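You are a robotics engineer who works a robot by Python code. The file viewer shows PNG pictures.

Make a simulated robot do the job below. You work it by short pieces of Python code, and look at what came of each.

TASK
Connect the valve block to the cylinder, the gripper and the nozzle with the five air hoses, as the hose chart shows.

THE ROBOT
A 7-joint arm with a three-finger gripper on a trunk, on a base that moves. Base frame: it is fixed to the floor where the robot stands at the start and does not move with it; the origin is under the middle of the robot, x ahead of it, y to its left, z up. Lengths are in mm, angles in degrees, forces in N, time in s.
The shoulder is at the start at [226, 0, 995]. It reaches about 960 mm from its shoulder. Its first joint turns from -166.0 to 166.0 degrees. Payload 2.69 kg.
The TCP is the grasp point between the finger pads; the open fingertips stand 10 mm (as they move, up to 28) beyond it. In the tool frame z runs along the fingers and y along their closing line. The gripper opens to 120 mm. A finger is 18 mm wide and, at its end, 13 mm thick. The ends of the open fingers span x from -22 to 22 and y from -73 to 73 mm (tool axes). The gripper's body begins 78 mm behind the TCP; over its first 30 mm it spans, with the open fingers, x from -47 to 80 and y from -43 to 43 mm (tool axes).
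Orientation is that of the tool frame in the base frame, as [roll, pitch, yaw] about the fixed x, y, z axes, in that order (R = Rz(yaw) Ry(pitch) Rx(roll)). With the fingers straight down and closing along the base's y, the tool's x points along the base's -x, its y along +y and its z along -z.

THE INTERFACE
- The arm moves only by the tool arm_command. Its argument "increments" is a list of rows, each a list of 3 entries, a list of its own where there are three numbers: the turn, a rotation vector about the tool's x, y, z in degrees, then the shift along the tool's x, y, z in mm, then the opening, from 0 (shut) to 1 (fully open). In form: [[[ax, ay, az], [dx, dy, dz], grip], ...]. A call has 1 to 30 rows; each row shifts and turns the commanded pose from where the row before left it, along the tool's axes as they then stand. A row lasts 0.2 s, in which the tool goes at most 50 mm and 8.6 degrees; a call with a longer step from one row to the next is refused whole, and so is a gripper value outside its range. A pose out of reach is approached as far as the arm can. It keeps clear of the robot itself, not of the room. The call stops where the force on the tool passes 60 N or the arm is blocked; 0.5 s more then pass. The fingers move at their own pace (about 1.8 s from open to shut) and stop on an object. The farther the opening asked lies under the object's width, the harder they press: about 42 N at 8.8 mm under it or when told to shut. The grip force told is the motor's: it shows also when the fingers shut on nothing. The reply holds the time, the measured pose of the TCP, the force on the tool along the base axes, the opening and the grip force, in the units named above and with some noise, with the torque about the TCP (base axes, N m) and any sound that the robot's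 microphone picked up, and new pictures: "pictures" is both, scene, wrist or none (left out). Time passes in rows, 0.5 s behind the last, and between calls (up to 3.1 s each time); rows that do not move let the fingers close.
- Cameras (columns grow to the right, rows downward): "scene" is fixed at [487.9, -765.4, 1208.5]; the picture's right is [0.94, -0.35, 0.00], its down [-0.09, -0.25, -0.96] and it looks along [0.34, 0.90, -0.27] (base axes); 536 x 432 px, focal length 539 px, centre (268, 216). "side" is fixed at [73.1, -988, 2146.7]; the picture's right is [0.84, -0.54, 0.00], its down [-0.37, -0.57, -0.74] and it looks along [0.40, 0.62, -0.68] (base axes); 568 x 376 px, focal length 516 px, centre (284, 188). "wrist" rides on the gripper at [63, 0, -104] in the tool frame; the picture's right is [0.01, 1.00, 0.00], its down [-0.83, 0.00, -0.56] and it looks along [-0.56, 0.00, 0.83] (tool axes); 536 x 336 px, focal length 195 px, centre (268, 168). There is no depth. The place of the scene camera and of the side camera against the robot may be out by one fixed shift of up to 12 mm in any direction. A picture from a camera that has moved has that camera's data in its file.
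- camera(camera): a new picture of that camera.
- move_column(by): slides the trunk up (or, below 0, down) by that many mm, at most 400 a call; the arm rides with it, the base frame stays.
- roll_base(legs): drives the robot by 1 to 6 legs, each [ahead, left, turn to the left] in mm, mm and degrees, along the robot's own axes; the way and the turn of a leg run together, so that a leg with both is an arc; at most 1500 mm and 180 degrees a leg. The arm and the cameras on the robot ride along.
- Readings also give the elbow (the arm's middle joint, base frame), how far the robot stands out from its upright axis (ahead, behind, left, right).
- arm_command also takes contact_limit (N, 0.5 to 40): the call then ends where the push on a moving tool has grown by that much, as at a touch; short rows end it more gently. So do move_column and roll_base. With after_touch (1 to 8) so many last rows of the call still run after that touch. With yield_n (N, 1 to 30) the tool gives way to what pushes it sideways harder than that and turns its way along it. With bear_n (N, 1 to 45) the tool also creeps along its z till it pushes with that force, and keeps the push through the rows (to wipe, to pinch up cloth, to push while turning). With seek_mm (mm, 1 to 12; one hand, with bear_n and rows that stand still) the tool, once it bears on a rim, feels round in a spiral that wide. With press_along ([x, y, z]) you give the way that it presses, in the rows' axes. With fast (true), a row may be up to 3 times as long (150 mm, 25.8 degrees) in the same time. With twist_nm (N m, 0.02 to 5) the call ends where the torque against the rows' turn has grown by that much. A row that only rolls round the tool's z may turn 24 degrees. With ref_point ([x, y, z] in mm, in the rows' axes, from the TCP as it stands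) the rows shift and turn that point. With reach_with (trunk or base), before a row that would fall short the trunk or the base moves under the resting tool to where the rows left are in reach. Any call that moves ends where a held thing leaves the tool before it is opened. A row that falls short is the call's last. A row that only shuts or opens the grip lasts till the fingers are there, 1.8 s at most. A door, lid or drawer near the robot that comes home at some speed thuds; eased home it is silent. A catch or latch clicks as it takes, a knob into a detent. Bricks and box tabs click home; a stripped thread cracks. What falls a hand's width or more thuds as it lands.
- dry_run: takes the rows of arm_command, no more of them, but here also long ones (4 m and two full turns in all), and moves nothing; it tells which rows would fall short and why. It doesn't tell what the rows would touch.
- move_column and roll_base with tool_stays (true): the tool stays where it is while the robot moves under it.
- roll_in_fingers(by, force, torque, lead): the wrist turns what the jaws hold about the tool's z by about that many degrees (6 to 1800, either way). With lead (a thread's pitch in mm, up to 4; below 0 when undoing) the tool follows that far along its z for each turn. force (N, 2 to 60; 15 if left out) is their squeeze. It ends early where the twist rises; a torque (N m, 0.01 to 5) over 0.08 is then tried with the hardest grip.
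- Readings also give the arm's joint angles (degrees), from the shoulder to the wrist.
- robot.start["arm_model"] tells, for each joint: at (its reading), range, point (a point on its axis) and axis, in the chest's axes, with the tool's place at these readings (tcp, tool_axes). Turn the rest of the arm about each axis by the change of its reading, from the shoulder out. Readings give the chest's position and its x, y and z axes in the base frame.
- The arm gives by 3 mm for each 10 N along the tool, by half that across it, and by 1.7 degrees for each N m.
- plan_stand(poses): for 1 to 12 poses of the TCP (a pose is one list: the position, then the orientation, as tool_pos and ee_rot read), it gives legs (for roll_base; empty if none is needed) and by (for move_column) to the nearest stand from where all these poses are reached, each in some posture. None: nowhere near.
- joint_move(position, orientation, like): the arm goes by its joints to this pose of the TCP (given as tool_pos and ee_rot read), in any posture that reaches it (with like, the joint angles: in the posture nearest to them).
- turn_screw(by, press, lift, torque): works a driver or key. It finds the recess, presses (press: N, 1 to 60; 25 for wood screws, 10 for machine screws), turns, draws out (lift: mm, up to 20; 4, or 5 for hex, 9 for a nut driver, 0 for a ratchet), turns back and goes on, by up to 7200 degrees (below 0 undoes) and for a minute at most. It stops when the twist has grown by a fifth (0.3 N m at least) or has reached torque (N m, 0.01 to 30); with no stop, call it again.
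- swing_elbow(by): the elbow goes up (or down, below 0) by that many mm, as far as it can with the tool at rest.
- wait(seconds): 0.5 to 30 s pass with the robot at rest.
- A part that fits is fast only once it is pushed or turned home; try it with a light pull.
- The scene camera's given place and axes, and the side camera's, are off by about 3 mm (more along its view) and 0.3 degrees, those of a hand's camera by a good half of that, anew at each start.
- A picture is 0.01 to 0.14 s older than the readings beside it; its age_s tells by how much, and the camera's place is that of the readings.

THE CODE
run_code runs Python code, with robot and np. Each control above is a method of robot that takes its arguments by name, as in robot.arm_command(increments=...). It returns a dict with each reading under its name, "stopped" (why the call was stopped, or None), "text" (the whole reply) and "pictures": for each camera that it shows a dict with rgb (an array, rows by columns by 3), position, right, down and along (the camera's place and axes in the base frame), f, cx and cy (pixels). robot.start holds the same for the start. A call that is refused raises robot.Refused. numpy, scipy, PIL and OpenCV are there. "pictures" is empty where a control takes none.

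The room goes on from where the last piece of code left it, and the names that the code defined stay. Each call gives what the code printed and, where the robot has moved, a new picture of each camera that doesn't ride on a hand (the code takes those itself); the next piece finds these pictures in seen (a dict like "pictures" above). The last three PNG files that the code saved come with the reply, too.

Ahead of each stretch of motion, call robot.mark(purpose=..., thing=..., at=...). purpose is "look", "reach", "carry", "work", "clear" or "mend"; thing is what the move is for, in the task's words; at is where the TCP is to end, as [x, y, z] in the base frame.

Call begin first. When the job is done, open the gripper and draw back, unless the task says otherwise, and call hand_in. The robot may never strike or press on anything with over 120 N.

Request:
begin()

```text
The code runs in /workdir/runs/start0.
time: 0.0
tool_pos: [562.2, 56.4, 1112.7]
ee_rot: [-180.0, 0.0, 179.9]
ft_force: [-0.6, 0.8, 0.6]
moment: [-0.02, 0.02, 0.0]
opening: 120.2
grip_force: 0.0
joint angles: [54.8, 118.1, -51.8, 105.7, -49.1, 113.3, -110.4]
elbow: [428.2, -235.8, 1187.4]
trunk travel left (down, up): [-572.0, 41.0]
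robot x, y, heading: [-1.4, -1.5, -0.1]
stands out: [609.0, 306.0, 306.0, 306.0]
chest position: [125.3, 0.1, 995.2]
chest axes: [[1.0, 0.0, 0.0], [0.0, 1.0, 0.0], [0.0, 0.0, 1.0]]
at 0 s; pictures: scene, side
```

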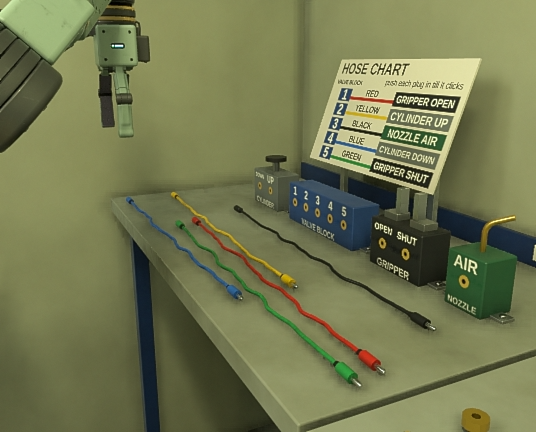

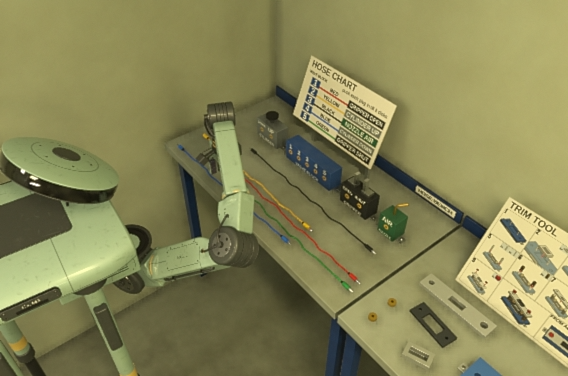

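```python
from PIL import Image
import cv2
s=robot.start
print({k:v for k,v in s.items() if k not in('pictures',)})
def big(p,name,box=None,k=3):
    im=Image.fromarray(p['rgb'])
    if box: im=im.crop(box)
    im=im.resize((im.width*k,im.height*k),Image.LANCZOS); im.save(name)
P={}
for c in ['scene','side','wrist']:
    r=robot.camera(camera=c); P[c]=r['pictures'][c]
    print(c,{k:v for k,v in P[c].items() if k!='rgb'})
big(P['scene'],'a.png');big(P['side'],'b.png',(160,40,440,320),5);big(P['wrist'],'c.png')
```

```text
{'stopped': None, 'text': 'time: 0.0\ntool_pos: [562.2, 56.4, 1112.7]\nee_rot: [-180.0, 0.0, 179.9]\nft_force: [-0.6, 0.8, 0.6]\nmoment: [-0.02, 0.02, 0.0]\nopening: 120.2\ngrip_force: 0.0\njoint angles: [54.8, 118.1, -51.8, 105.7, -49.1, 113.3, -110.4]\nelbow: [428.2, -235.8, 1187.4]\ntrunk travel left (down, up): [-572.0, 41.0]\nrobot x, y, heading: [-1.4, -1.5, -0.1]\nstands out: [609.0, 306.0, 306.0, 306.0]\nchest position: [125.3, 0.1, 995.2]\nchest axes: [[1.0, 0.0, 0.0], [0.0, 1.0, 0.0], [0.0, 0.0, 1.0]]', 'time': 0.0, 'tool_pos': [562.2, 56.4, 1112.7], 'ee_rot': [-180.0, 0.0, 179.9], 'ft_force': [-0.6, 0.8, 0.6], 'moment': [-0.02, 0.02, 0.0], 'opening': 120.2, 'grip_force': 0.0, 'joint angles': [54.8, 118.1, -51.8, 105.7, -49.1, 113.3, -110.4], 'elbow': [428.2, -235.8, 1187.4], 'trunk travel left (down, up)': [-572.0, 41.0], 'robot x, y, heading': [-1.4, -1.5, -0.1], 'stands out': [609.0, 306.0, 306.0, 306.0], 'chest position': [125.3, 0.1, 995.2], 'chest axes': [[1.0, 0.0, 0.0], [0.0, 1.0, 0.0], [0.0, 0.0, 1.0]], 'arm_model': {'at': [54.82, 118.15, -51.84, 105.72, -49.05, 113.35, -110.38], 'range': [[-164.0, 164.0], [-66.0, 124.0], [-147.0, 147.0], [2.0, 147.0], [-164.0, 164.0], [-115.0, 115.0], [-172.0, 172.0]], 'point': [[100.0, 0.0, 100.0],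 [100.0, 0.0, 0.0], [154.9, -77.8, 50.9], [299.6, -235.1, 189.0], [358.2, -153.8, 256.0], [436.4, 56.9, 353.1], [436.4, 56.9, 283.1]], 'axis': [[0.0, 0.0, -1.0], [-0.8173, -0.5762, 0.0], [0.508, -0.7207, 0.4717], [-0.7187, -0.0528, 0.6933], [0.3193, 0.8607, 0.3966], [-0.9375, 0.3479, -0.0001], [0.0002, 0.0003, -1.0]], 'slides': [False, False, False, False, False, False, False], 'tcp': [436.4, 57.0, 117.7], 'tool_axes': [[-1.0, -0.0004, -0.0002], [-0.0004, 1.0, 0.0003], [0.0002, 0.0003, -1.0]]}}
scene {'position': array([ 487.9, -765.4, 1208.5]), 'right': array([ 0.9358, -0.3526,  0.    ]), 'down': array([-0.0949, -0.2519, -0.9631]), 'along': array([ 0.3395,  0.9013, -0.2691]), 'f': 539.2, 'cx': 268.0, 'cy': 216.0, 'age_s': 0.033}
side {'position': array([  73.1, -988. , 2146.7]), 'right': array([ 0.8385, -0.5449,  0.    ]), 'down': array([-0.3683, -0.5668, -0.7369]), 'along': array([ 0.4015,  0.6179, -0.676 ]), 'f': 516.5, 'cx': 284.0, 'cy': 188.0, 'age_s': 0.044}
wrist {'position': array([ 500.4,   57.9, 1217.8]), 'right': array([-6.6e-03,  1.0e+00,  4.0e-04]), 'down': array([0.832 , 0.0052, 0.5548]), 'along': array([ 0.5548,  0.0039, -0.832 ]), 'f': 194.7, 'cx': 268.0, 'cy': 168.0, 'age_s': 0.04}
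at 0 s; pictures: a.png, b.png, c.png
```

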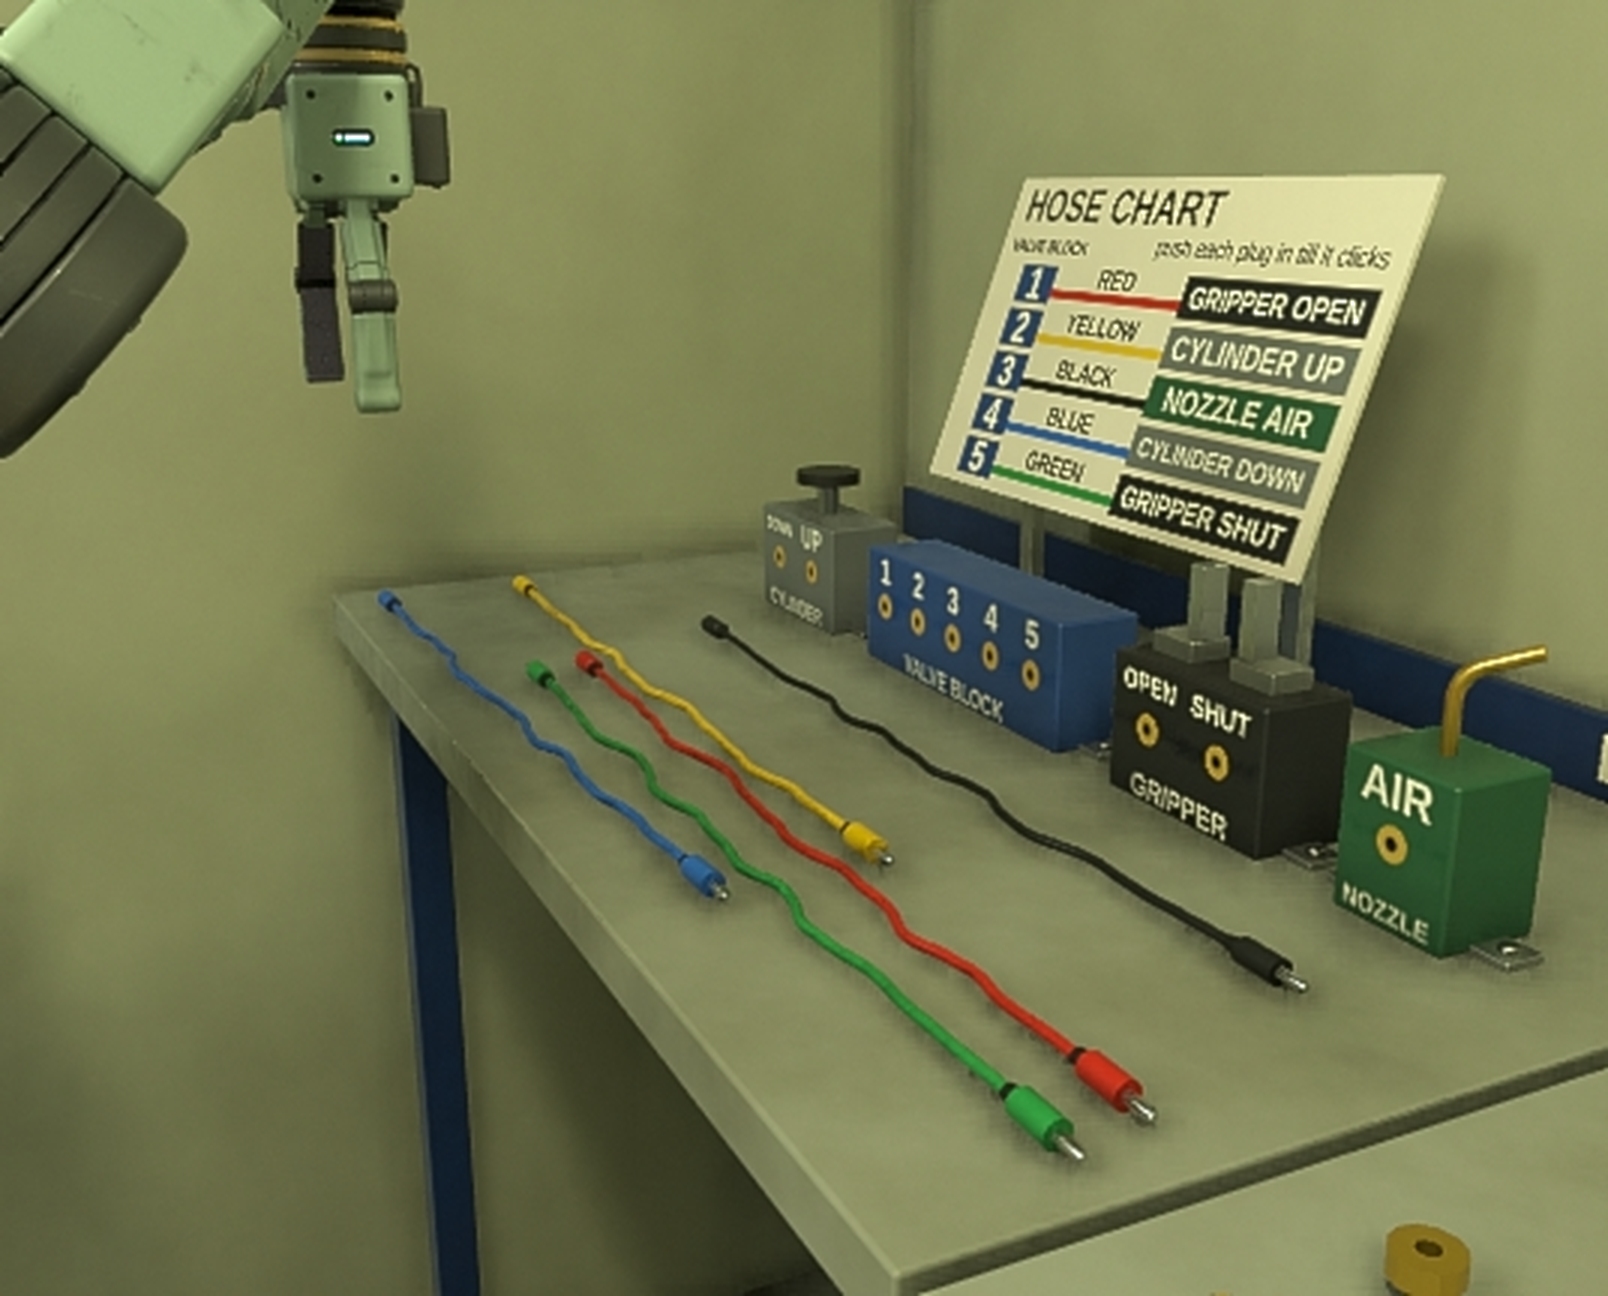

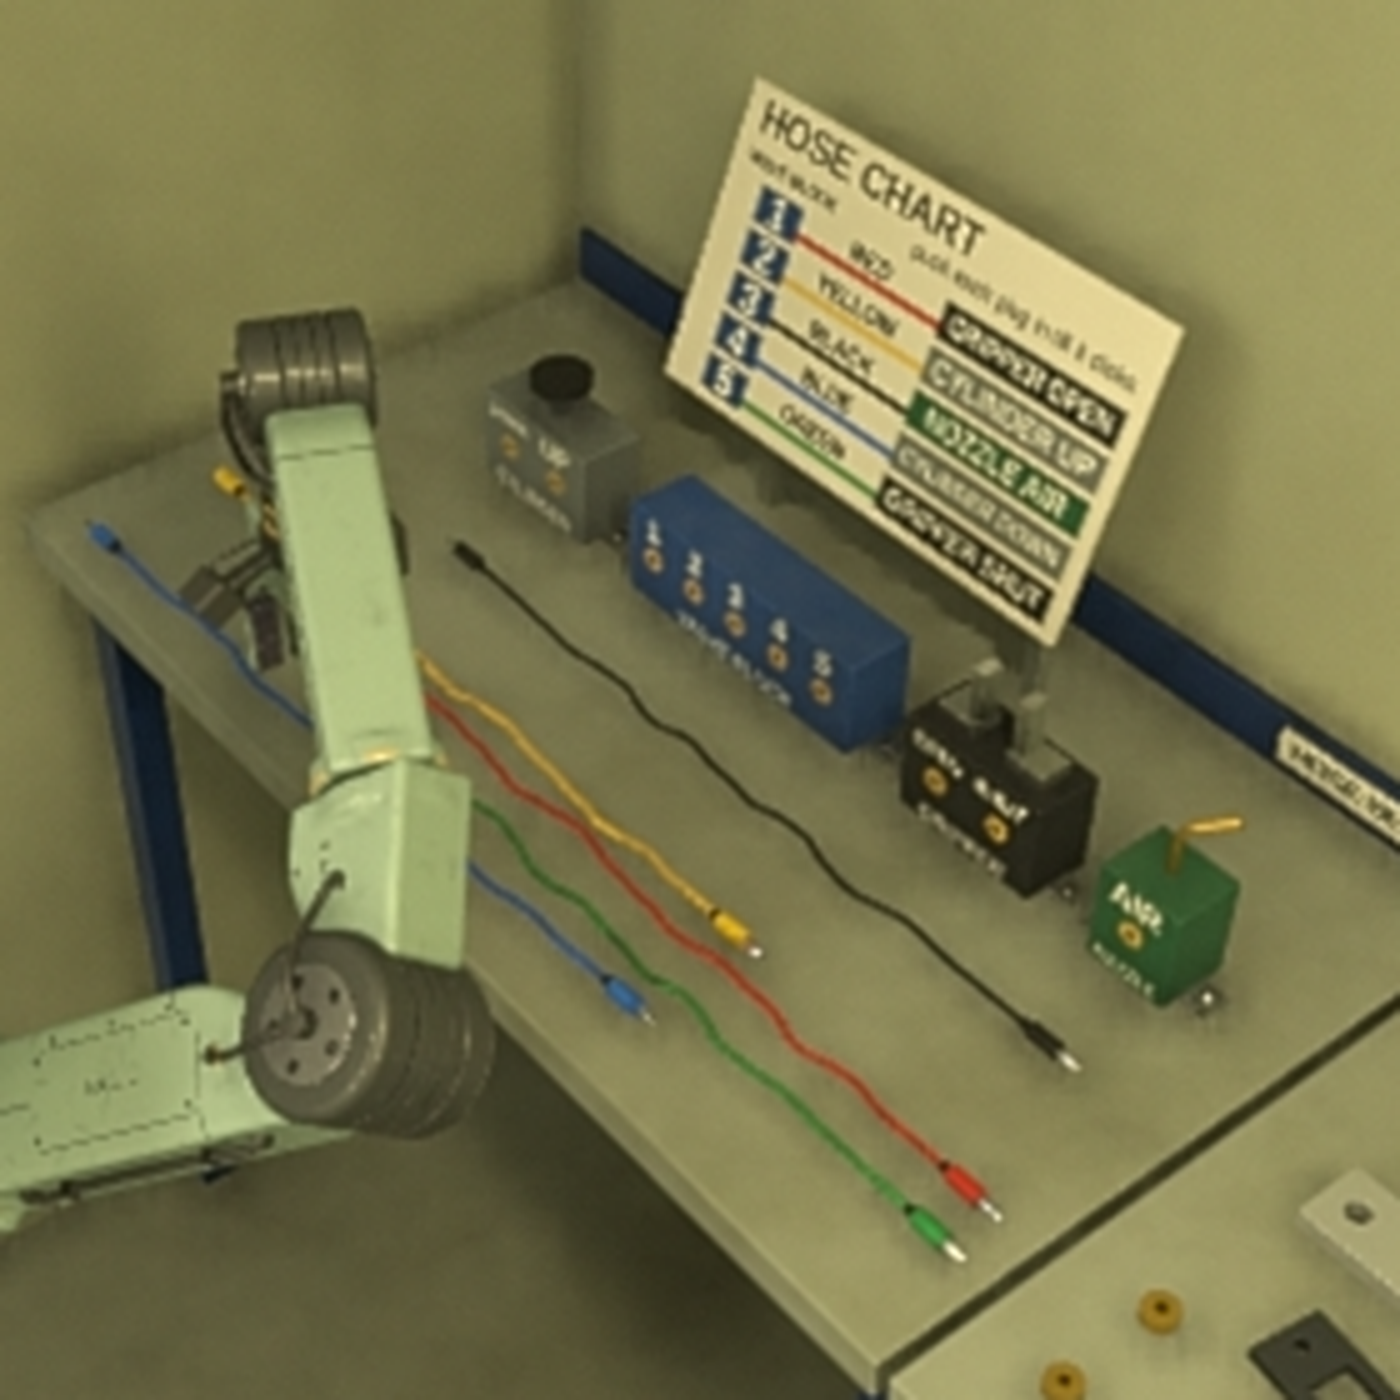

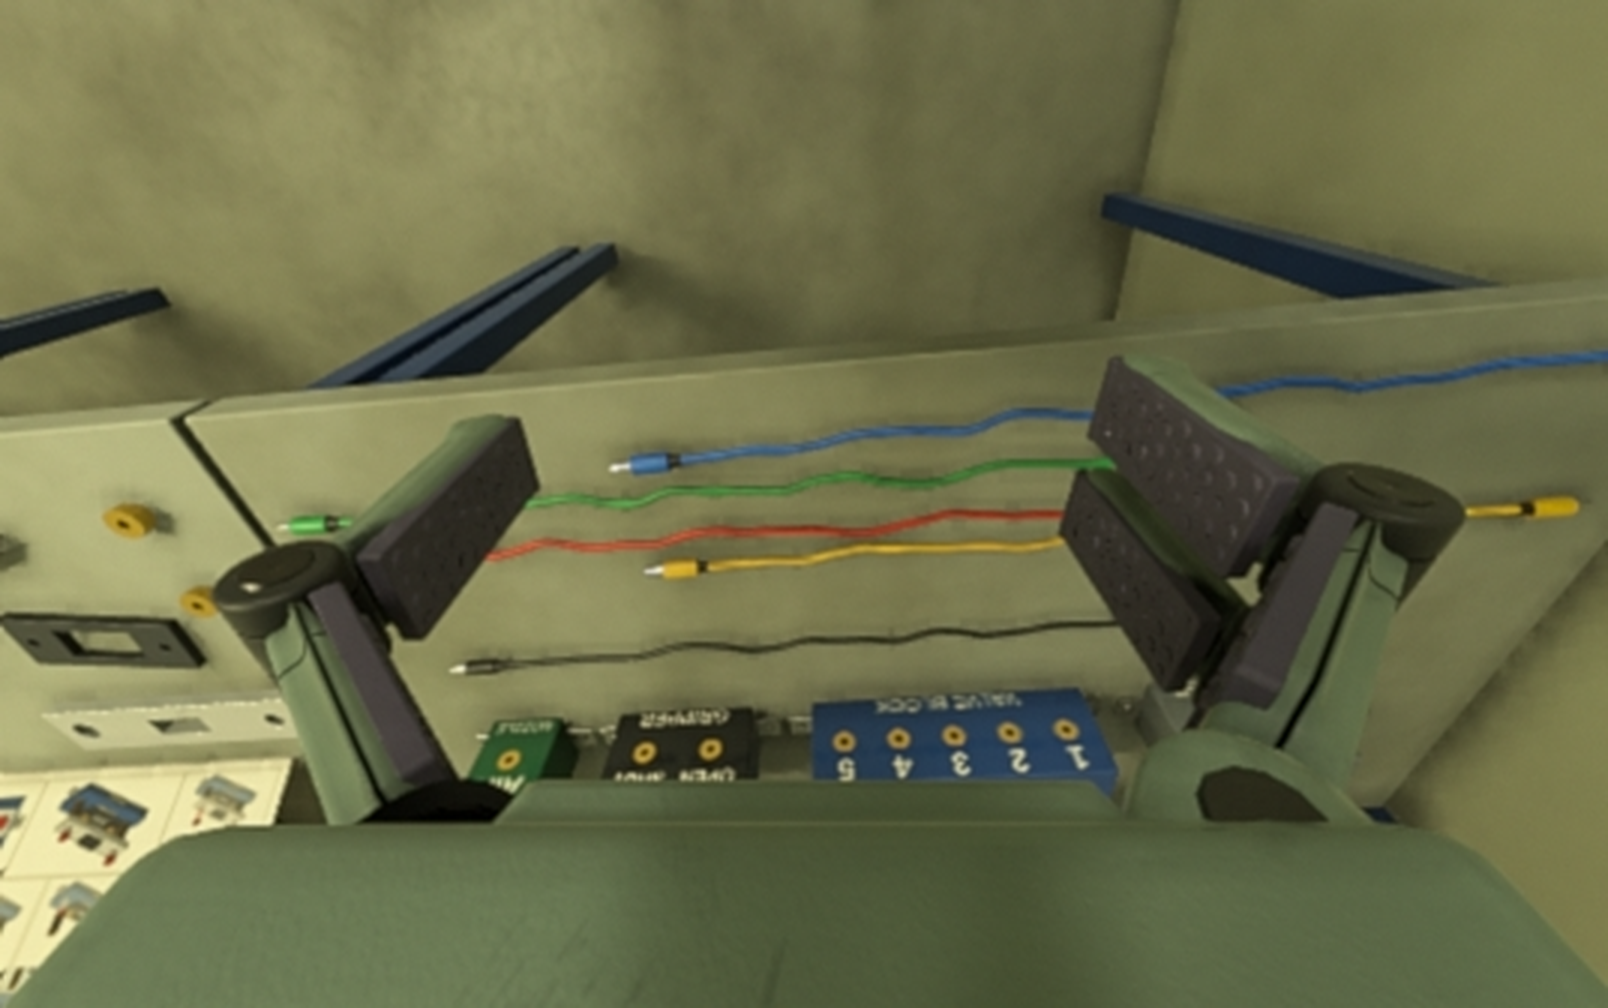

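```python
from scipy.spatial.transform import Rotation as Rot
from scipy.optimize import least_squares
np.set_printoptions(precision=2,suppress=True,linewidth=160)
def avg(c,n=6):
    ps=[robot.camera(camera=c)['pictures'][c] for i in range(n)]
    p=dict(ps[0]); p['rgb']=np.mean([q['rgb'] for q in ps],0).round().astype(np.uint8)
    for k in ['position','right','down','along']: p[k]=np.mean([q[k] for q in ps],0)
    return p
def ray(p,u,v):
    d=p['along']+p['right']*(u-p['cx'])/p['f']+p['down']*(v-p['cy'])/p['f']
    return np.array(p['position'],float),d/np.linalg.norm(d)
def proj(p,X):
    d=np.array(X,float)-p['position']; z=d@p['along']
    return np.stack([p['cx']+p['f']*(d@p['right'])/z,p['cy']+p['f']*(d@p['down'])/z],-1)
def tri(obs):
    A=np.zeros((3,3));b=np.zeros(3)
    for p,u,v in obs:
        o,d=ray(p,u,v);M=np.eye(3)-np.outer(d,d);A+=M;b+=M@o
    X=np.linalg.solve(A,b)
    return X,[np.round(proj(p,X)-[u,v],1) for p,u,v in obs]
def onz(p,u,v,z):
    o,d=ray(p,u,v);return o+d*(z-o[2])/d[2]
P0={c:avg(c) for c in ['scene','side','wrist']}
sc,sd,wr=P0['scene'],P0['side'],P0['wrist']
pts={'v1':((885,606),(654,560),(1066,729)),'v2':((918,622),(694,591),(1010,733)),'v3':((953,638),(735,623),(954,735)),'v4':((990,656),(778,657),(899,738)),'v5':((1031,674),(822,691),(844,741)),
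'open':((1147,729),(935,781),(711,749)),'shut':((1216,762),(996,829),(644,752)),'air':((1391,844),(1131,935),(508,760)),'down':((779,555),(511,446),None),'up':((811,572),(555,481),None),
'blueR':((703,875),(625,996),(650,463)),'yelR':((863,840),(732,929),(680,569)),'blkR':((1258,960),(1046,1043),(484,667)),'redR':((1108,1077),(965,1185),None),'grnR':((1037,1116),(930,1229),(307,525)),
'blueL':((389,601),(103,536),None),'yelL':((523,586),(229,482),(1556,507)),'blkL':((714,627),(466,554),None)}
for k,(a,b,c) in pts.items():
    o=[(sc,a[0]/3,a[1]/3),(sd,160+b[0]/5,40+b[1]/5)]
    print(k,tri(o))
    if c: print('   w',tri(o+[(wr,c[0]/3,c[1]/3)]))
big(sc,'a.png',(320,290,460,400),10)
big(wr,'b.png',(190,140,250,200),16)
print(robot.camera(camera='wrist')['text'])
```

```text
v1 (array([943.07, 292.16, 917.03]), [array([-2.9,  0.9]), array([ 1.6, -0.6])])
   w (array([939.6 , 287.44, 915.52]), [array([-3.5,  2.2]), array([1.5, 0.6]), array([1.6, 3.1])])
v2 (array([948.36, 245.56, 915.93]), [array([-3. ,  0.9]), array([ 1.6, -0.6])])
   w (array([944.58, 240.3 , 915.22]), [array([-3.6,  1.9]), array([1.5, 0.6]), array([1.3, 2.7])])
v3 (array([952.63, 197.6 , 916.09]), [array([-3.1,  0.9]), array([ 1.6, -0.6])])
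   w (array([948.67, 192.67, 915.14]), [array([-3.8,  2.1]), array([1.5, 0.7]), array([1.2, 3. ])])
v4 (array([956.17, 148.38, 916.28]), [array([-3.1,  0.8]), array([ 1.6, -0.5])])
   w (array([952.99, 145.09, 914.79]), [array([-3.8,  2.1]), array([1.4, 0.6]), array([0.8, 2.8])])
v5 (array([960.04,  99.47, 917.27]), [array([-3.2,  0.8]), array([ 1.6, -0.5])])
   w (array([957.32,  97.31, 915.15]), [array([-4. ,  2.3]), array([1.3, 0.5]), array([0.6, 2.8])])
open (array([969.38, -19.89, 917.39]), [array([-3.6,  0.7]), array([ 1.7, -0.4])])
   w (array([968.18, -19.87, 914.62]), [array([-4.3,  2.3]), array([1.3, 0.3]), array([0.2, 2.3])])
shut (array([974.19, -80.19, 917.45]), [array([-3.7,  0.5]), array([ 1.6, -0.3])])
   w (array([973.39, -79.65, 914.31]), [array([-4.4,  2.4]), array([1.3, 0.4]), array([0. , 2.3])])
air (array([ 983.57, -206.21,  918.71]), [array([-4. ,  0.2]), array([ 1.6, -0.1])])
   w (array([ 985.16, -203.45,  913.94]), [array([-4.7,  2.5]), array([1.2, 0.2]), array([-0.3,  1.9])])
down (array([926.7 , 475.87, 918.76]), [array([-2.5,  0.8]), array([ 1.4, -0.7])])
up (array([933.88, 420.34, 915.63]), [array([-2.6,  0.9]), array([ 1.5, -0.7])])
blueR (array([702.71, -34.19, 873.72]), [array([-3.6,  1.6]), array([ 1.5, -1. ])])
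   w (array([697.96, -42.3 , 878.93]), [array([-5.1,  0.9]), array([1.6, 0.1]), array([0.7, 1.6])])
yelR (array([794.03, -26.48, 877.2 ]), [array([-3.4,  1.2]), array([ 1.5, -0.7])])
   w (array([789.58, -32.5 , 880.27]), [array([-4.5,  1.2]), array([1.5, 0.3]), array([0.5, 1.7])])
blkR (array([ 901.29, -224.31,  882.27]), [array([-3.6,  0.5]), array([ 1.4, -0.2])])
   w (array([ 905.02, -218.8 ,  875.51]), [array([-4.1,  2.8]), array([ 1. , -0.4]), array([-0.4,  1.3])])
redR (array([ 789.77, -282.48,  878.53]), [array([-4.8,  1.1]), array([ 1.7, -0.6])])
grnR (array([ 752.11, -295.56,  876.97]), [array([-4.6,  1.4]), array([ 1.6, -0.7])])
   w (array([ 750.06, -297.19,  878.05]), [array([-5.5,  1.7]), array([ 1.5, -0.2]), array([0.2, 1.1])])
blueL (array([621.44, 603.68, 875.33]), [array([-2.6,  1.2]), array([ 1.4, -1.1])])
yelL (array([736.75, 609.49, 877.68]), [array([-2.5,  1.1]), array([ 1.4, -0.9])])
   w (array([734.05, 602.85, 876.69]), [array([-3. ,  2.1]), array([1.6, 0.3]), array([3.9, 2.7])])
blkL (array([852.02, 422.84, 876.49]), [array([-2.9,  1.1]), array([ 1.6, -0.9])])
taken
at 0 s; pictures: a.png, b.png
```

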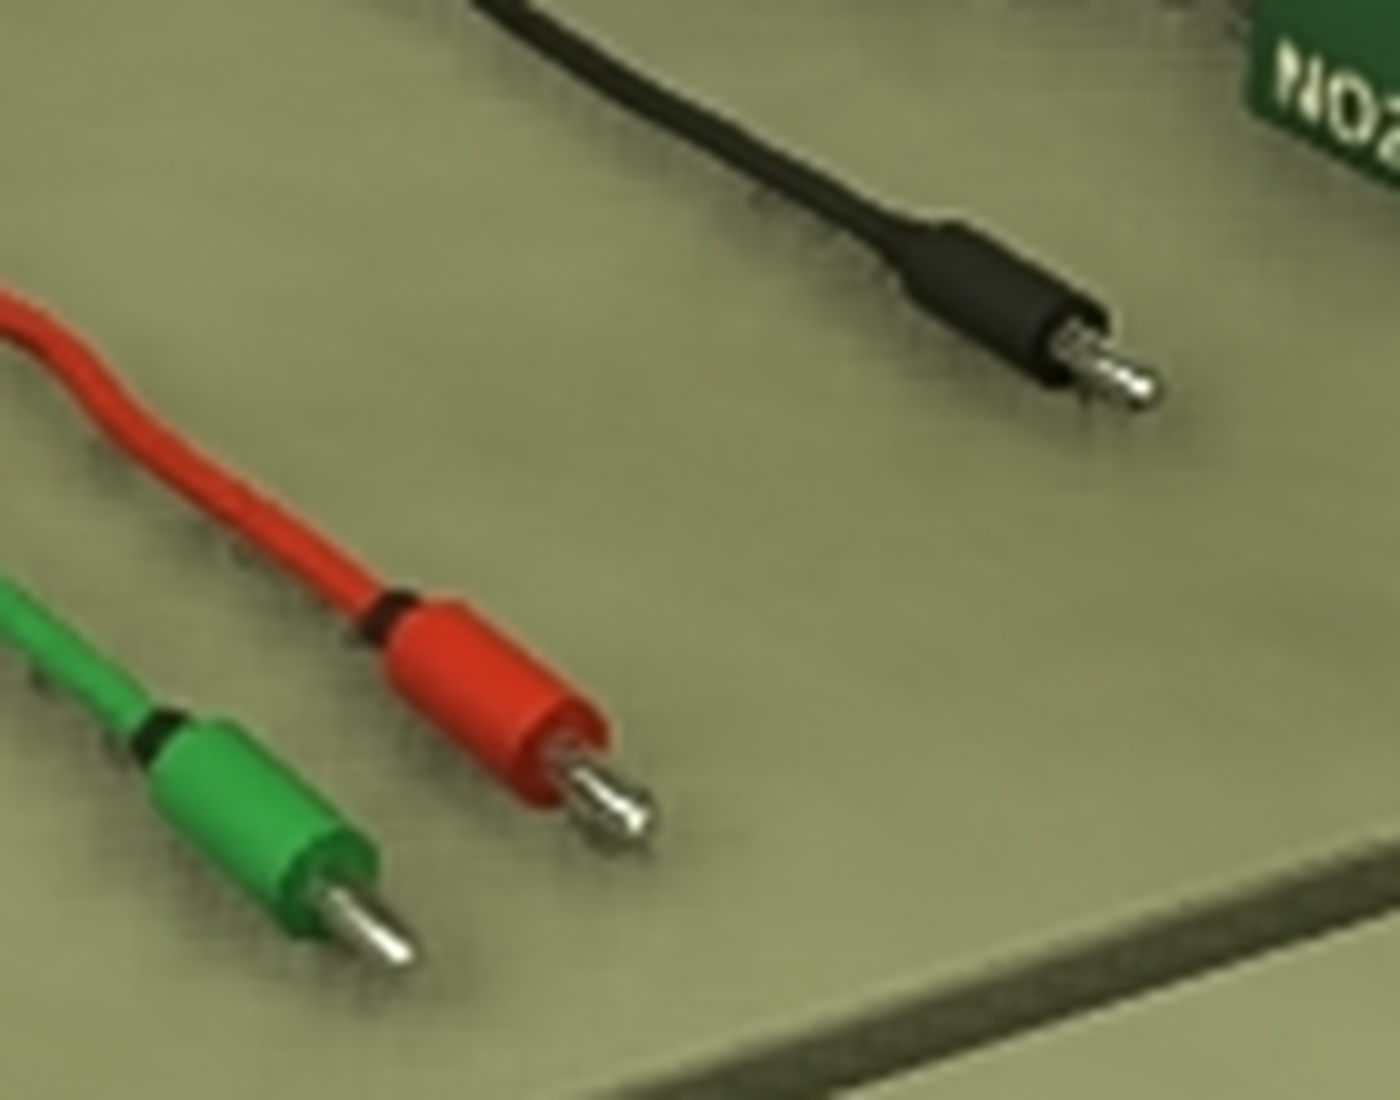

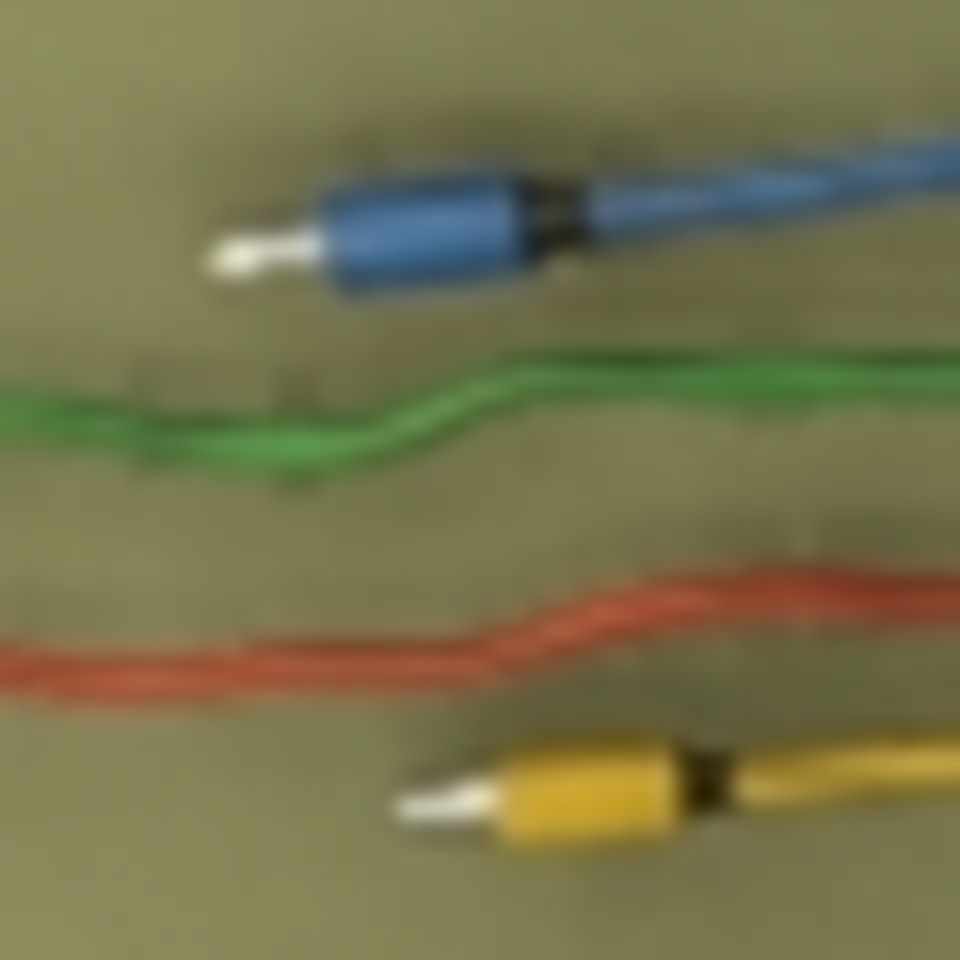

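```python
AM=s['arm_model']; q0=np.array(AM['at']); rng=np.array(AM['range'])
def fk(q,chest):
    R=np.eye(3);t=np.zeros(3);pts=[]
    for i in range(7):
        a=np.array(AM['axis'][i]);p=np.array(AM['point'][i])
        pts.append(R@p+t+chest)
        Ri=Rot.from_rotvec(a/np.linalg.norm(a)*np.radians(q[i]-q0[i])).as_matrix()
        t=R@(p-Ri@p)+t;R=R@Ri
    return R@np.array(AM['tcp'])+t+chest,R@np.array(AM['tool_axes']).T,pts
def Rd(yaw): return Rot.from_euler('xyz',[180,0,yaw],degrees=True).as_matrix()
def ik(p,R,chest,qi):
    mid=rng.mean(1);half=(rng[:,1]-rng[:,0])/2
    def f(q):
        a,b,_=fk(q,chest)
        return np.r_[a-p,300*Rot.from_matrix(b@R.T).as_rotvec(),0.5*((q-mid)/half)**3]
    r=least_squares(f,np.clip(qi,rng[:,0]+1,rng[:,1]-1),bounds=(rng[:,0],rng[:,1]))
    return r.x,np.linalg.norm(r.fun[:6])
for k,(a,b) in {'nearcorner':((897,1272),(880,1362)),'farcorner':((333,597),(30,515)),'chartBL':((930,472),(665,372)),'chartBR':((1298,584),(1055,645)),'chartTL':((1026,178),(757,78)),'chartTR':((1443,176),(1185,328)),'cylcap':((828,472),(561,375)),'valveTopR':((1060,627),(848,672)),'valveBotR':((1057,750),(845,750)),'jaw2':((1262,582),(1034,700)),'noztip':((1545,654),(1241,823)),'nozbend':((1455,682),(1182,832)),'griptopR':((1263,703),(1030,808))}.items():
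    print(k,tri([(sc,a[0]/3,a[1]/3),(sd,160+b[0]/5,40+b[1]/5)]))
print('redL',onz(sc,589/3-3,663/3+1,877),'grnL',onz(sc,540/3-3,673/3+1,877))
T={'blkL':(852,423,898,275),'v3':(928,193,936,185),'blkR':(901,-222,898,95),'air':(962,-207,936,185),'yelL':(735,605,898,275),'up':(910,416,936,185),'yelR':(792,-28,898,95),'redL':(735,360,898,275),'redR':(790,-282,898,95),'grnL':(700,345,898,275),'blueL':(621,604,898,275),'down':(905,474,936,185),'blueR':(700,-38,898,95),'blueRup':(700,-38,990,95)}
for bx,by in [(200,100),(230,130),(200,160)]:
    print(bx,by)
    ch=np.array([125.3+bx,by,1020])
    for k,t in T.items():
        q,e=ik(np.array(t[:3]),Rd(t[3]),ch,np.array([40,110,-55,90,125,-90,40.]))
        print('  ',k,q.round(),round(e,1),fk(q,ch)[2][3].round())
print(robot.plan_stand(poses=[[*t[:3],180,0,t[3] if t[3]<=180 else t[3]-360] for t in list(T.values())[:12]]))
```

```text
nearcorner (array([ 673.85, -347.63,  865.89]), [array([-3.9,  1.9]), array([ 1.2, -0.8])])
farcorner (array([583.28, 668.59, 868.46]), [array([-1.5,  0.7]), array([ 0.8, -0.6])])
chartBL (array([1028.04,  403.59,  993.65]), [array([-3.2,  0.9]), array([ 1.8, -0.6])])
chartBR (array([1066.8 ,  -17.81,  993.37]), [array([-3.1,  0.4]), array([ 1.5, -0.2])])
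chartTL (array([1108.34,  407.9 , 1220.37]), [array([-2.9,  0.7]), array([ 1.7, -0.5])])
chartTR (array([1147.24,  -11.  , 1218.49]), [array([-3. ,  0.4]), array([ 1.4, -0. ])])
cylcap (array([959.11, 448.86, 990.66]), [array([-2.7,  0.8]), array([ 1.6, -0.7])])
valveTopR (array([962.38,  72.75, 954.06]), [array([-4. ,  0.9]), array([ 2. , -0.6])])
valveBotR (array([967.71,  77.08, 873.02]), [array([-3.4,  0.8]), array([ 1.7, -0.5])])
jaw2 (array([1004.06,  -68.1 , 1010.76]), [array([-3.4,  0.5]), array([ 1.6, -0.2])])
noztip (array([1036.37, -230.77, 1011.76]), [array([-4.1,  0.1]), array([1.6, 0.1])])
nozbend (array([1014.59, -203.16,  993.1 ]), [array([-3.3,  0.2]), array([ 1.3, -0. ])])
griptopR (array([ 977.71, -108.08,  958.1 ]), [array([-5.1,  0.7]), array([ 2.3, -0.3])])
redL [735.33 356.9  877.  ] grnL [696.62 344.1  877.  ]
200 100
   blkL [ 10. 101. -84.  93. 101. -96. -11.] 0.0 [ 779.   71. 1090.]
   v3 [ 39. 103. -80.  96. 105. -98.  54.] 0.0 [ 717.  -94. 1110.]
   blkR [ 76. 100. -85.  83. 100. -96.  93.] 0.0 [ 542. -235. 1088.]
   air [  65.  103.  -84.   68.  100. -100.   -0.] 0.0 [ 607. -202. 1102.]
   yelL [-19. 100. -85.  78.  99. -97.   3.] 0.0 [ 749.  247. 1086.]
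   up [  8. 103. -83.  80. 102. -99.  69.] 0.0 [ 776.   86. 1106.]
   yelR [ 83. 102. -78. 123. 107. -93. 127.] 0.0 [ 503. -244. 1102.]
   redL [ 22. 101. -78. 120. 106. -94.   5.] 0.0 [ 765.    1. 1096.]
   redR [ 95. 101. -83.  95. 101. -96.  86.] 0.0 [ 432. -255. 1091.]
   grnL [ 24. 101. -76. 127. 107. -94.  10.] 0.0 [ 761.  -10. 1098.]
   blueL [-22. 101. -84.  92. 101. -96.  20.] 0.0 [ 740.  265. 1090.]
   down [  -1.  103.  -84.   71.  100. -100.   69.] 0.0 [ 775.  143. 1103.]
   blueR [ 98. 102. -73. 137. 111. -93. 127.] 0.0 [ 409. -251. 1104.]
   blueRup [  98.  107.  -60.  130.  123. -100.  125.] 0.0 [ 411. -240. 1144.]
230 130
   blkL [ 16. 101. -82. 102. 102. -95.  -7.] 0.0 [ 804.   67. 1093.]
   v3 [ 46. 103. -78. 104. 106. -98.  55.] 0.0 [ 721.  -98. 1111.]
   blkR [ 82. 100. -85.  85. 100. -96.  89.] 0.0 [ 542. -214. 1088.]
   air [  70.  103.  -84.   71.  100. -100.   -3.] 0.0 [ 607. -188. 1103.]
   yelL [-14. 101. -84.  89. 100. -96.   9.] 0.0 [ 789.  250. 1089.]
   up [ 14. 103. -81.  90. 104. -99.  73.] 0.0 [ 802.   76. 1108.]
   yelR [ 90. 102. -77. 126. 107. -93. 123.] 0.0 [ 488. -221. 1101.]
   redL [ 27. 101. -76. 128. 107. -94.   8.] 0.0 [ 785.    3. 1098.]
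   redR [ 99. 101. -83.  94. 101. -96.  81.] 0.0 [ 435. -224. 1090.]
   grnL [ 28. 101. -74. 134. 109. -94.  13.] 0.0 [ 781.   -6. 1099.]
   blueL [-19. 101. -82. 100. 102. -95.  26.] 0.0 [ 776.  280. 1092.]
   down [  5. 103. -82.  83. 102. -99.  74.] 0.0 [ 806.  132. 1107.]
   blueR [107. 101. -72. 139. 111. -93. 120.] 0.0 [ 386. -216. 1102.]
   blueRup [ 106.  107.  -59.  131.  123. -101.  118.] 0.0 [ 390. -205. 1141.]
200 160
   blkL [ 20. 101. -82. 101. 102. -95. -13.] 0.0 [ 769.   73. 1092.]
   v3 [ 47. 103. -79.  98. 105. -98.  48.] 0.0 [ 689.  -71. 1110.]
   blkR [ 76. 100. -86.  73.  98. -97.  83.] 0.0 [ 546. -175. 1085.]
   air [  63.  102.  -85.   57.   97. -101.  -11.] 0.0 [ 614. -138. 1099.]
   yelL [ -9. 101. -84.  91. 101. -96.   6.] 0.0 [ 769.  247. 1090.]
   up [ 17. 103. -81.  88. 103. -99.  67.] 0.0 [ 769.   89. 1108.]
   yelR [ 88. 102. -79. 119. 106. -94. 117.] 0.0 [ 470. -190. 1099.]
   redL [ 32. 101. -76. 127. 107. -94.   1.] 0.0 [ 740.    0. 1097.]
   redR [ 93. 100. -85.  84. 100. -96.  77.] 0.0 [ 442. -195. 1087.]
   grnL [ 35. 101. -74. 133. 109. -94.   6.] 0.0 [ 733.  -14. 1099.]
   blueL [-13. 101. -82. 104. 103. -95.  23.] 0.0 [ 761.  273. 1093.]
   down [  9. 103. -82.  81. 102. -99.  69.] 0.0 [ 776.  142. 1106.]
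   blueR [104. 101. -75. 132. 109. -94. 115.] 0.0 [ 373. -189. 1100.]
   blueRup [ 103.  107.  -63.  125.  120. -101.  113.] 0.0 [ 378. -178. 1139.]
{'stopped': None, 'text': 'legs: [[300.0, 75.0, 0.0]]\nby: 0.0', 'legs': [[300.0, 75.0, 0.0]], 'by': 0.0, 'pictures': {}}
at 0 s; pictures: scene, side
```

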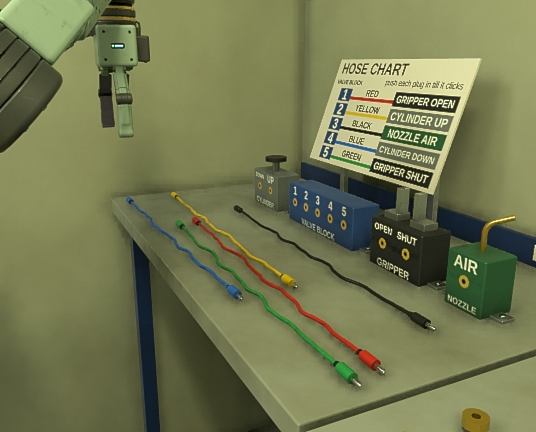

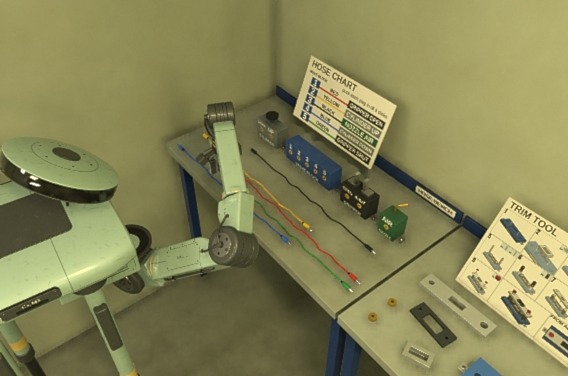

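```python
def show(r):
    print(r['text'])
robot.mark(purpose='reach',thing='black hose, right plug',at=[901,-212,898])
r=robot.roll_base(legs=[[200,110,0]]);show(r)
ch=np.array(r['chest position'])
q,e=ik(np.array([880,-190,1030]),Rd(95),ch,np.array([76,105,-80,85,105,-100,93.]));print(q,e)
try:
    r=robot.joint_move(position=[880,-190,1030],orientation=[180,0,95],like=[float(x) for x in q]);show(r)
except robot.Refused as ex: print('refused',ex)
```

```text
time: 2.0
tool_pos: [760.7, 166.9, 1112.0]
ee_rot: [-180.0, 0.0, 179.8]
ft_force: [-0.4, -0.1, 0.1]
moment: [0.01, 0.02, 0.0]
opening: 120.2
grip_force: 0.0
joint angles: [54.8, 118.1, -51.8, 105.7, -49.1, 113.3, -110.4]
elbow: [622.9, -126.9, 1185.6]
trunk travel left (down, up): [-572.0, 41.0]
robot x, y, heading: [199.1, 110.4, -0.2]
stands out: [610.0, 306.0, 306.0, 306.0]
chest position: [325.4, 110.3, 996.1]
chest axes: [[1.0, -0.0017, -0.0002], [0.0017, 1.0, 0.0], [0.0002, 0.0, 1.0]]
[  75.47  111.83  -74.74   76.92  108.92 -108.79   92.57] 0.001208925273336722
time: 8.4
tool_pos: [881.2, -189.7, 1028.7]
ee_rot: [179.9, 0.0, 95.1]
ft_force: [1.1, -0.8, 0.7]
moment: [0.0, 0.01, 0.0]
opening: 120.2
grip_force: 0.1
joint angles: [74.8, 110.6, -73.2, 76.6, 107.3, -110.1, 92.9]
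elbow: [545.0, -203.2, 1130.3]
trunk travel left (down, up): [-572.0, 41.0]
robot x, y, heading: [199.7, 108.6, -0.2]
stands out: [765.0, 306.0, 306.0, 385.0]
chest position: [325.8, 110.5, 996.3]
chest axes: [[1.0, -0.0018, -0.0001], [0.0018, 1.0, 0.0], [0.0001, 0.0, 1.0]]
at 8 s; pictures: scene, side
```

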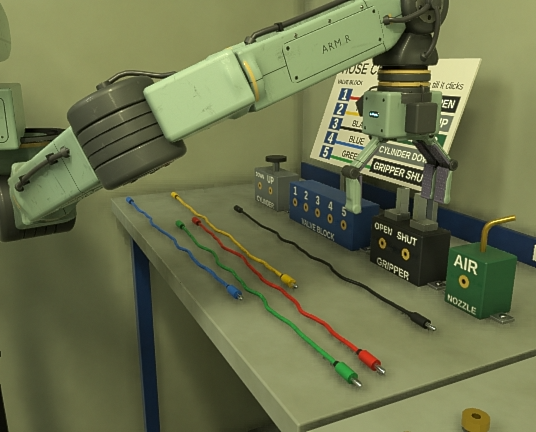

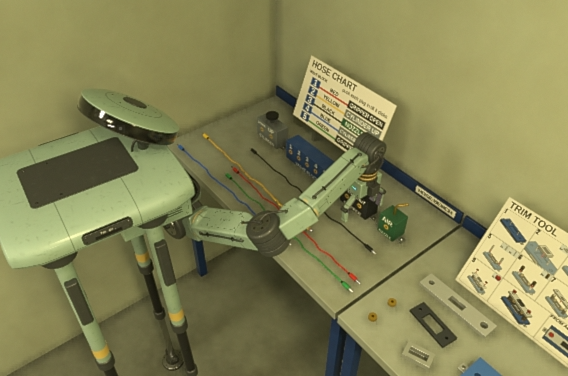

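```python
for i in range(4):
    rr=robot.camera(camera='wrist');p=rr['pictures']['wrist'];print(list(rr.keys()),p['position'],p['right']*100,p['along']*100)
P1={c:avg(c) for c in ['scene','side','wrist']}
big(P1['wrist'],'a.png');big(P1['scene'],'b.png',(320,60,536,340),5)
print(robot.dry_run(increments=[[[0,0,0],[0,0,50],1]]))
```

```text
['stopped', 'text', 'taken', 'pictures'] [ 876.  -126.1 1134.5] [99.57  9.27  0.15] [  5.28 -55.43 -83.07]
['stopped', 'text', 'taken', 'pictures'] [ 876.  -126.1 1134.5] [99.57  9.27  0.15] [  5.28 -55.43 -83.07]
['stopped', 'text', 'taken', 'pictures'] [ 876.  -126.1 1134.5] [99.57  9.27  0.15] [  5.28 -55.43 -83.07]
['stopped', 'text', 'taken', 'pictures'] [ 876.  -126.1 1134.5] [99.57  9.27  0.15] [  5.28 -55.43 -83.07]
{'stopped': None, 'text': 'every row is in reach', 'every row is in reach': '', 'pictures': {}}
at 8 s; pictures: scene, side, a.png, b.png
```

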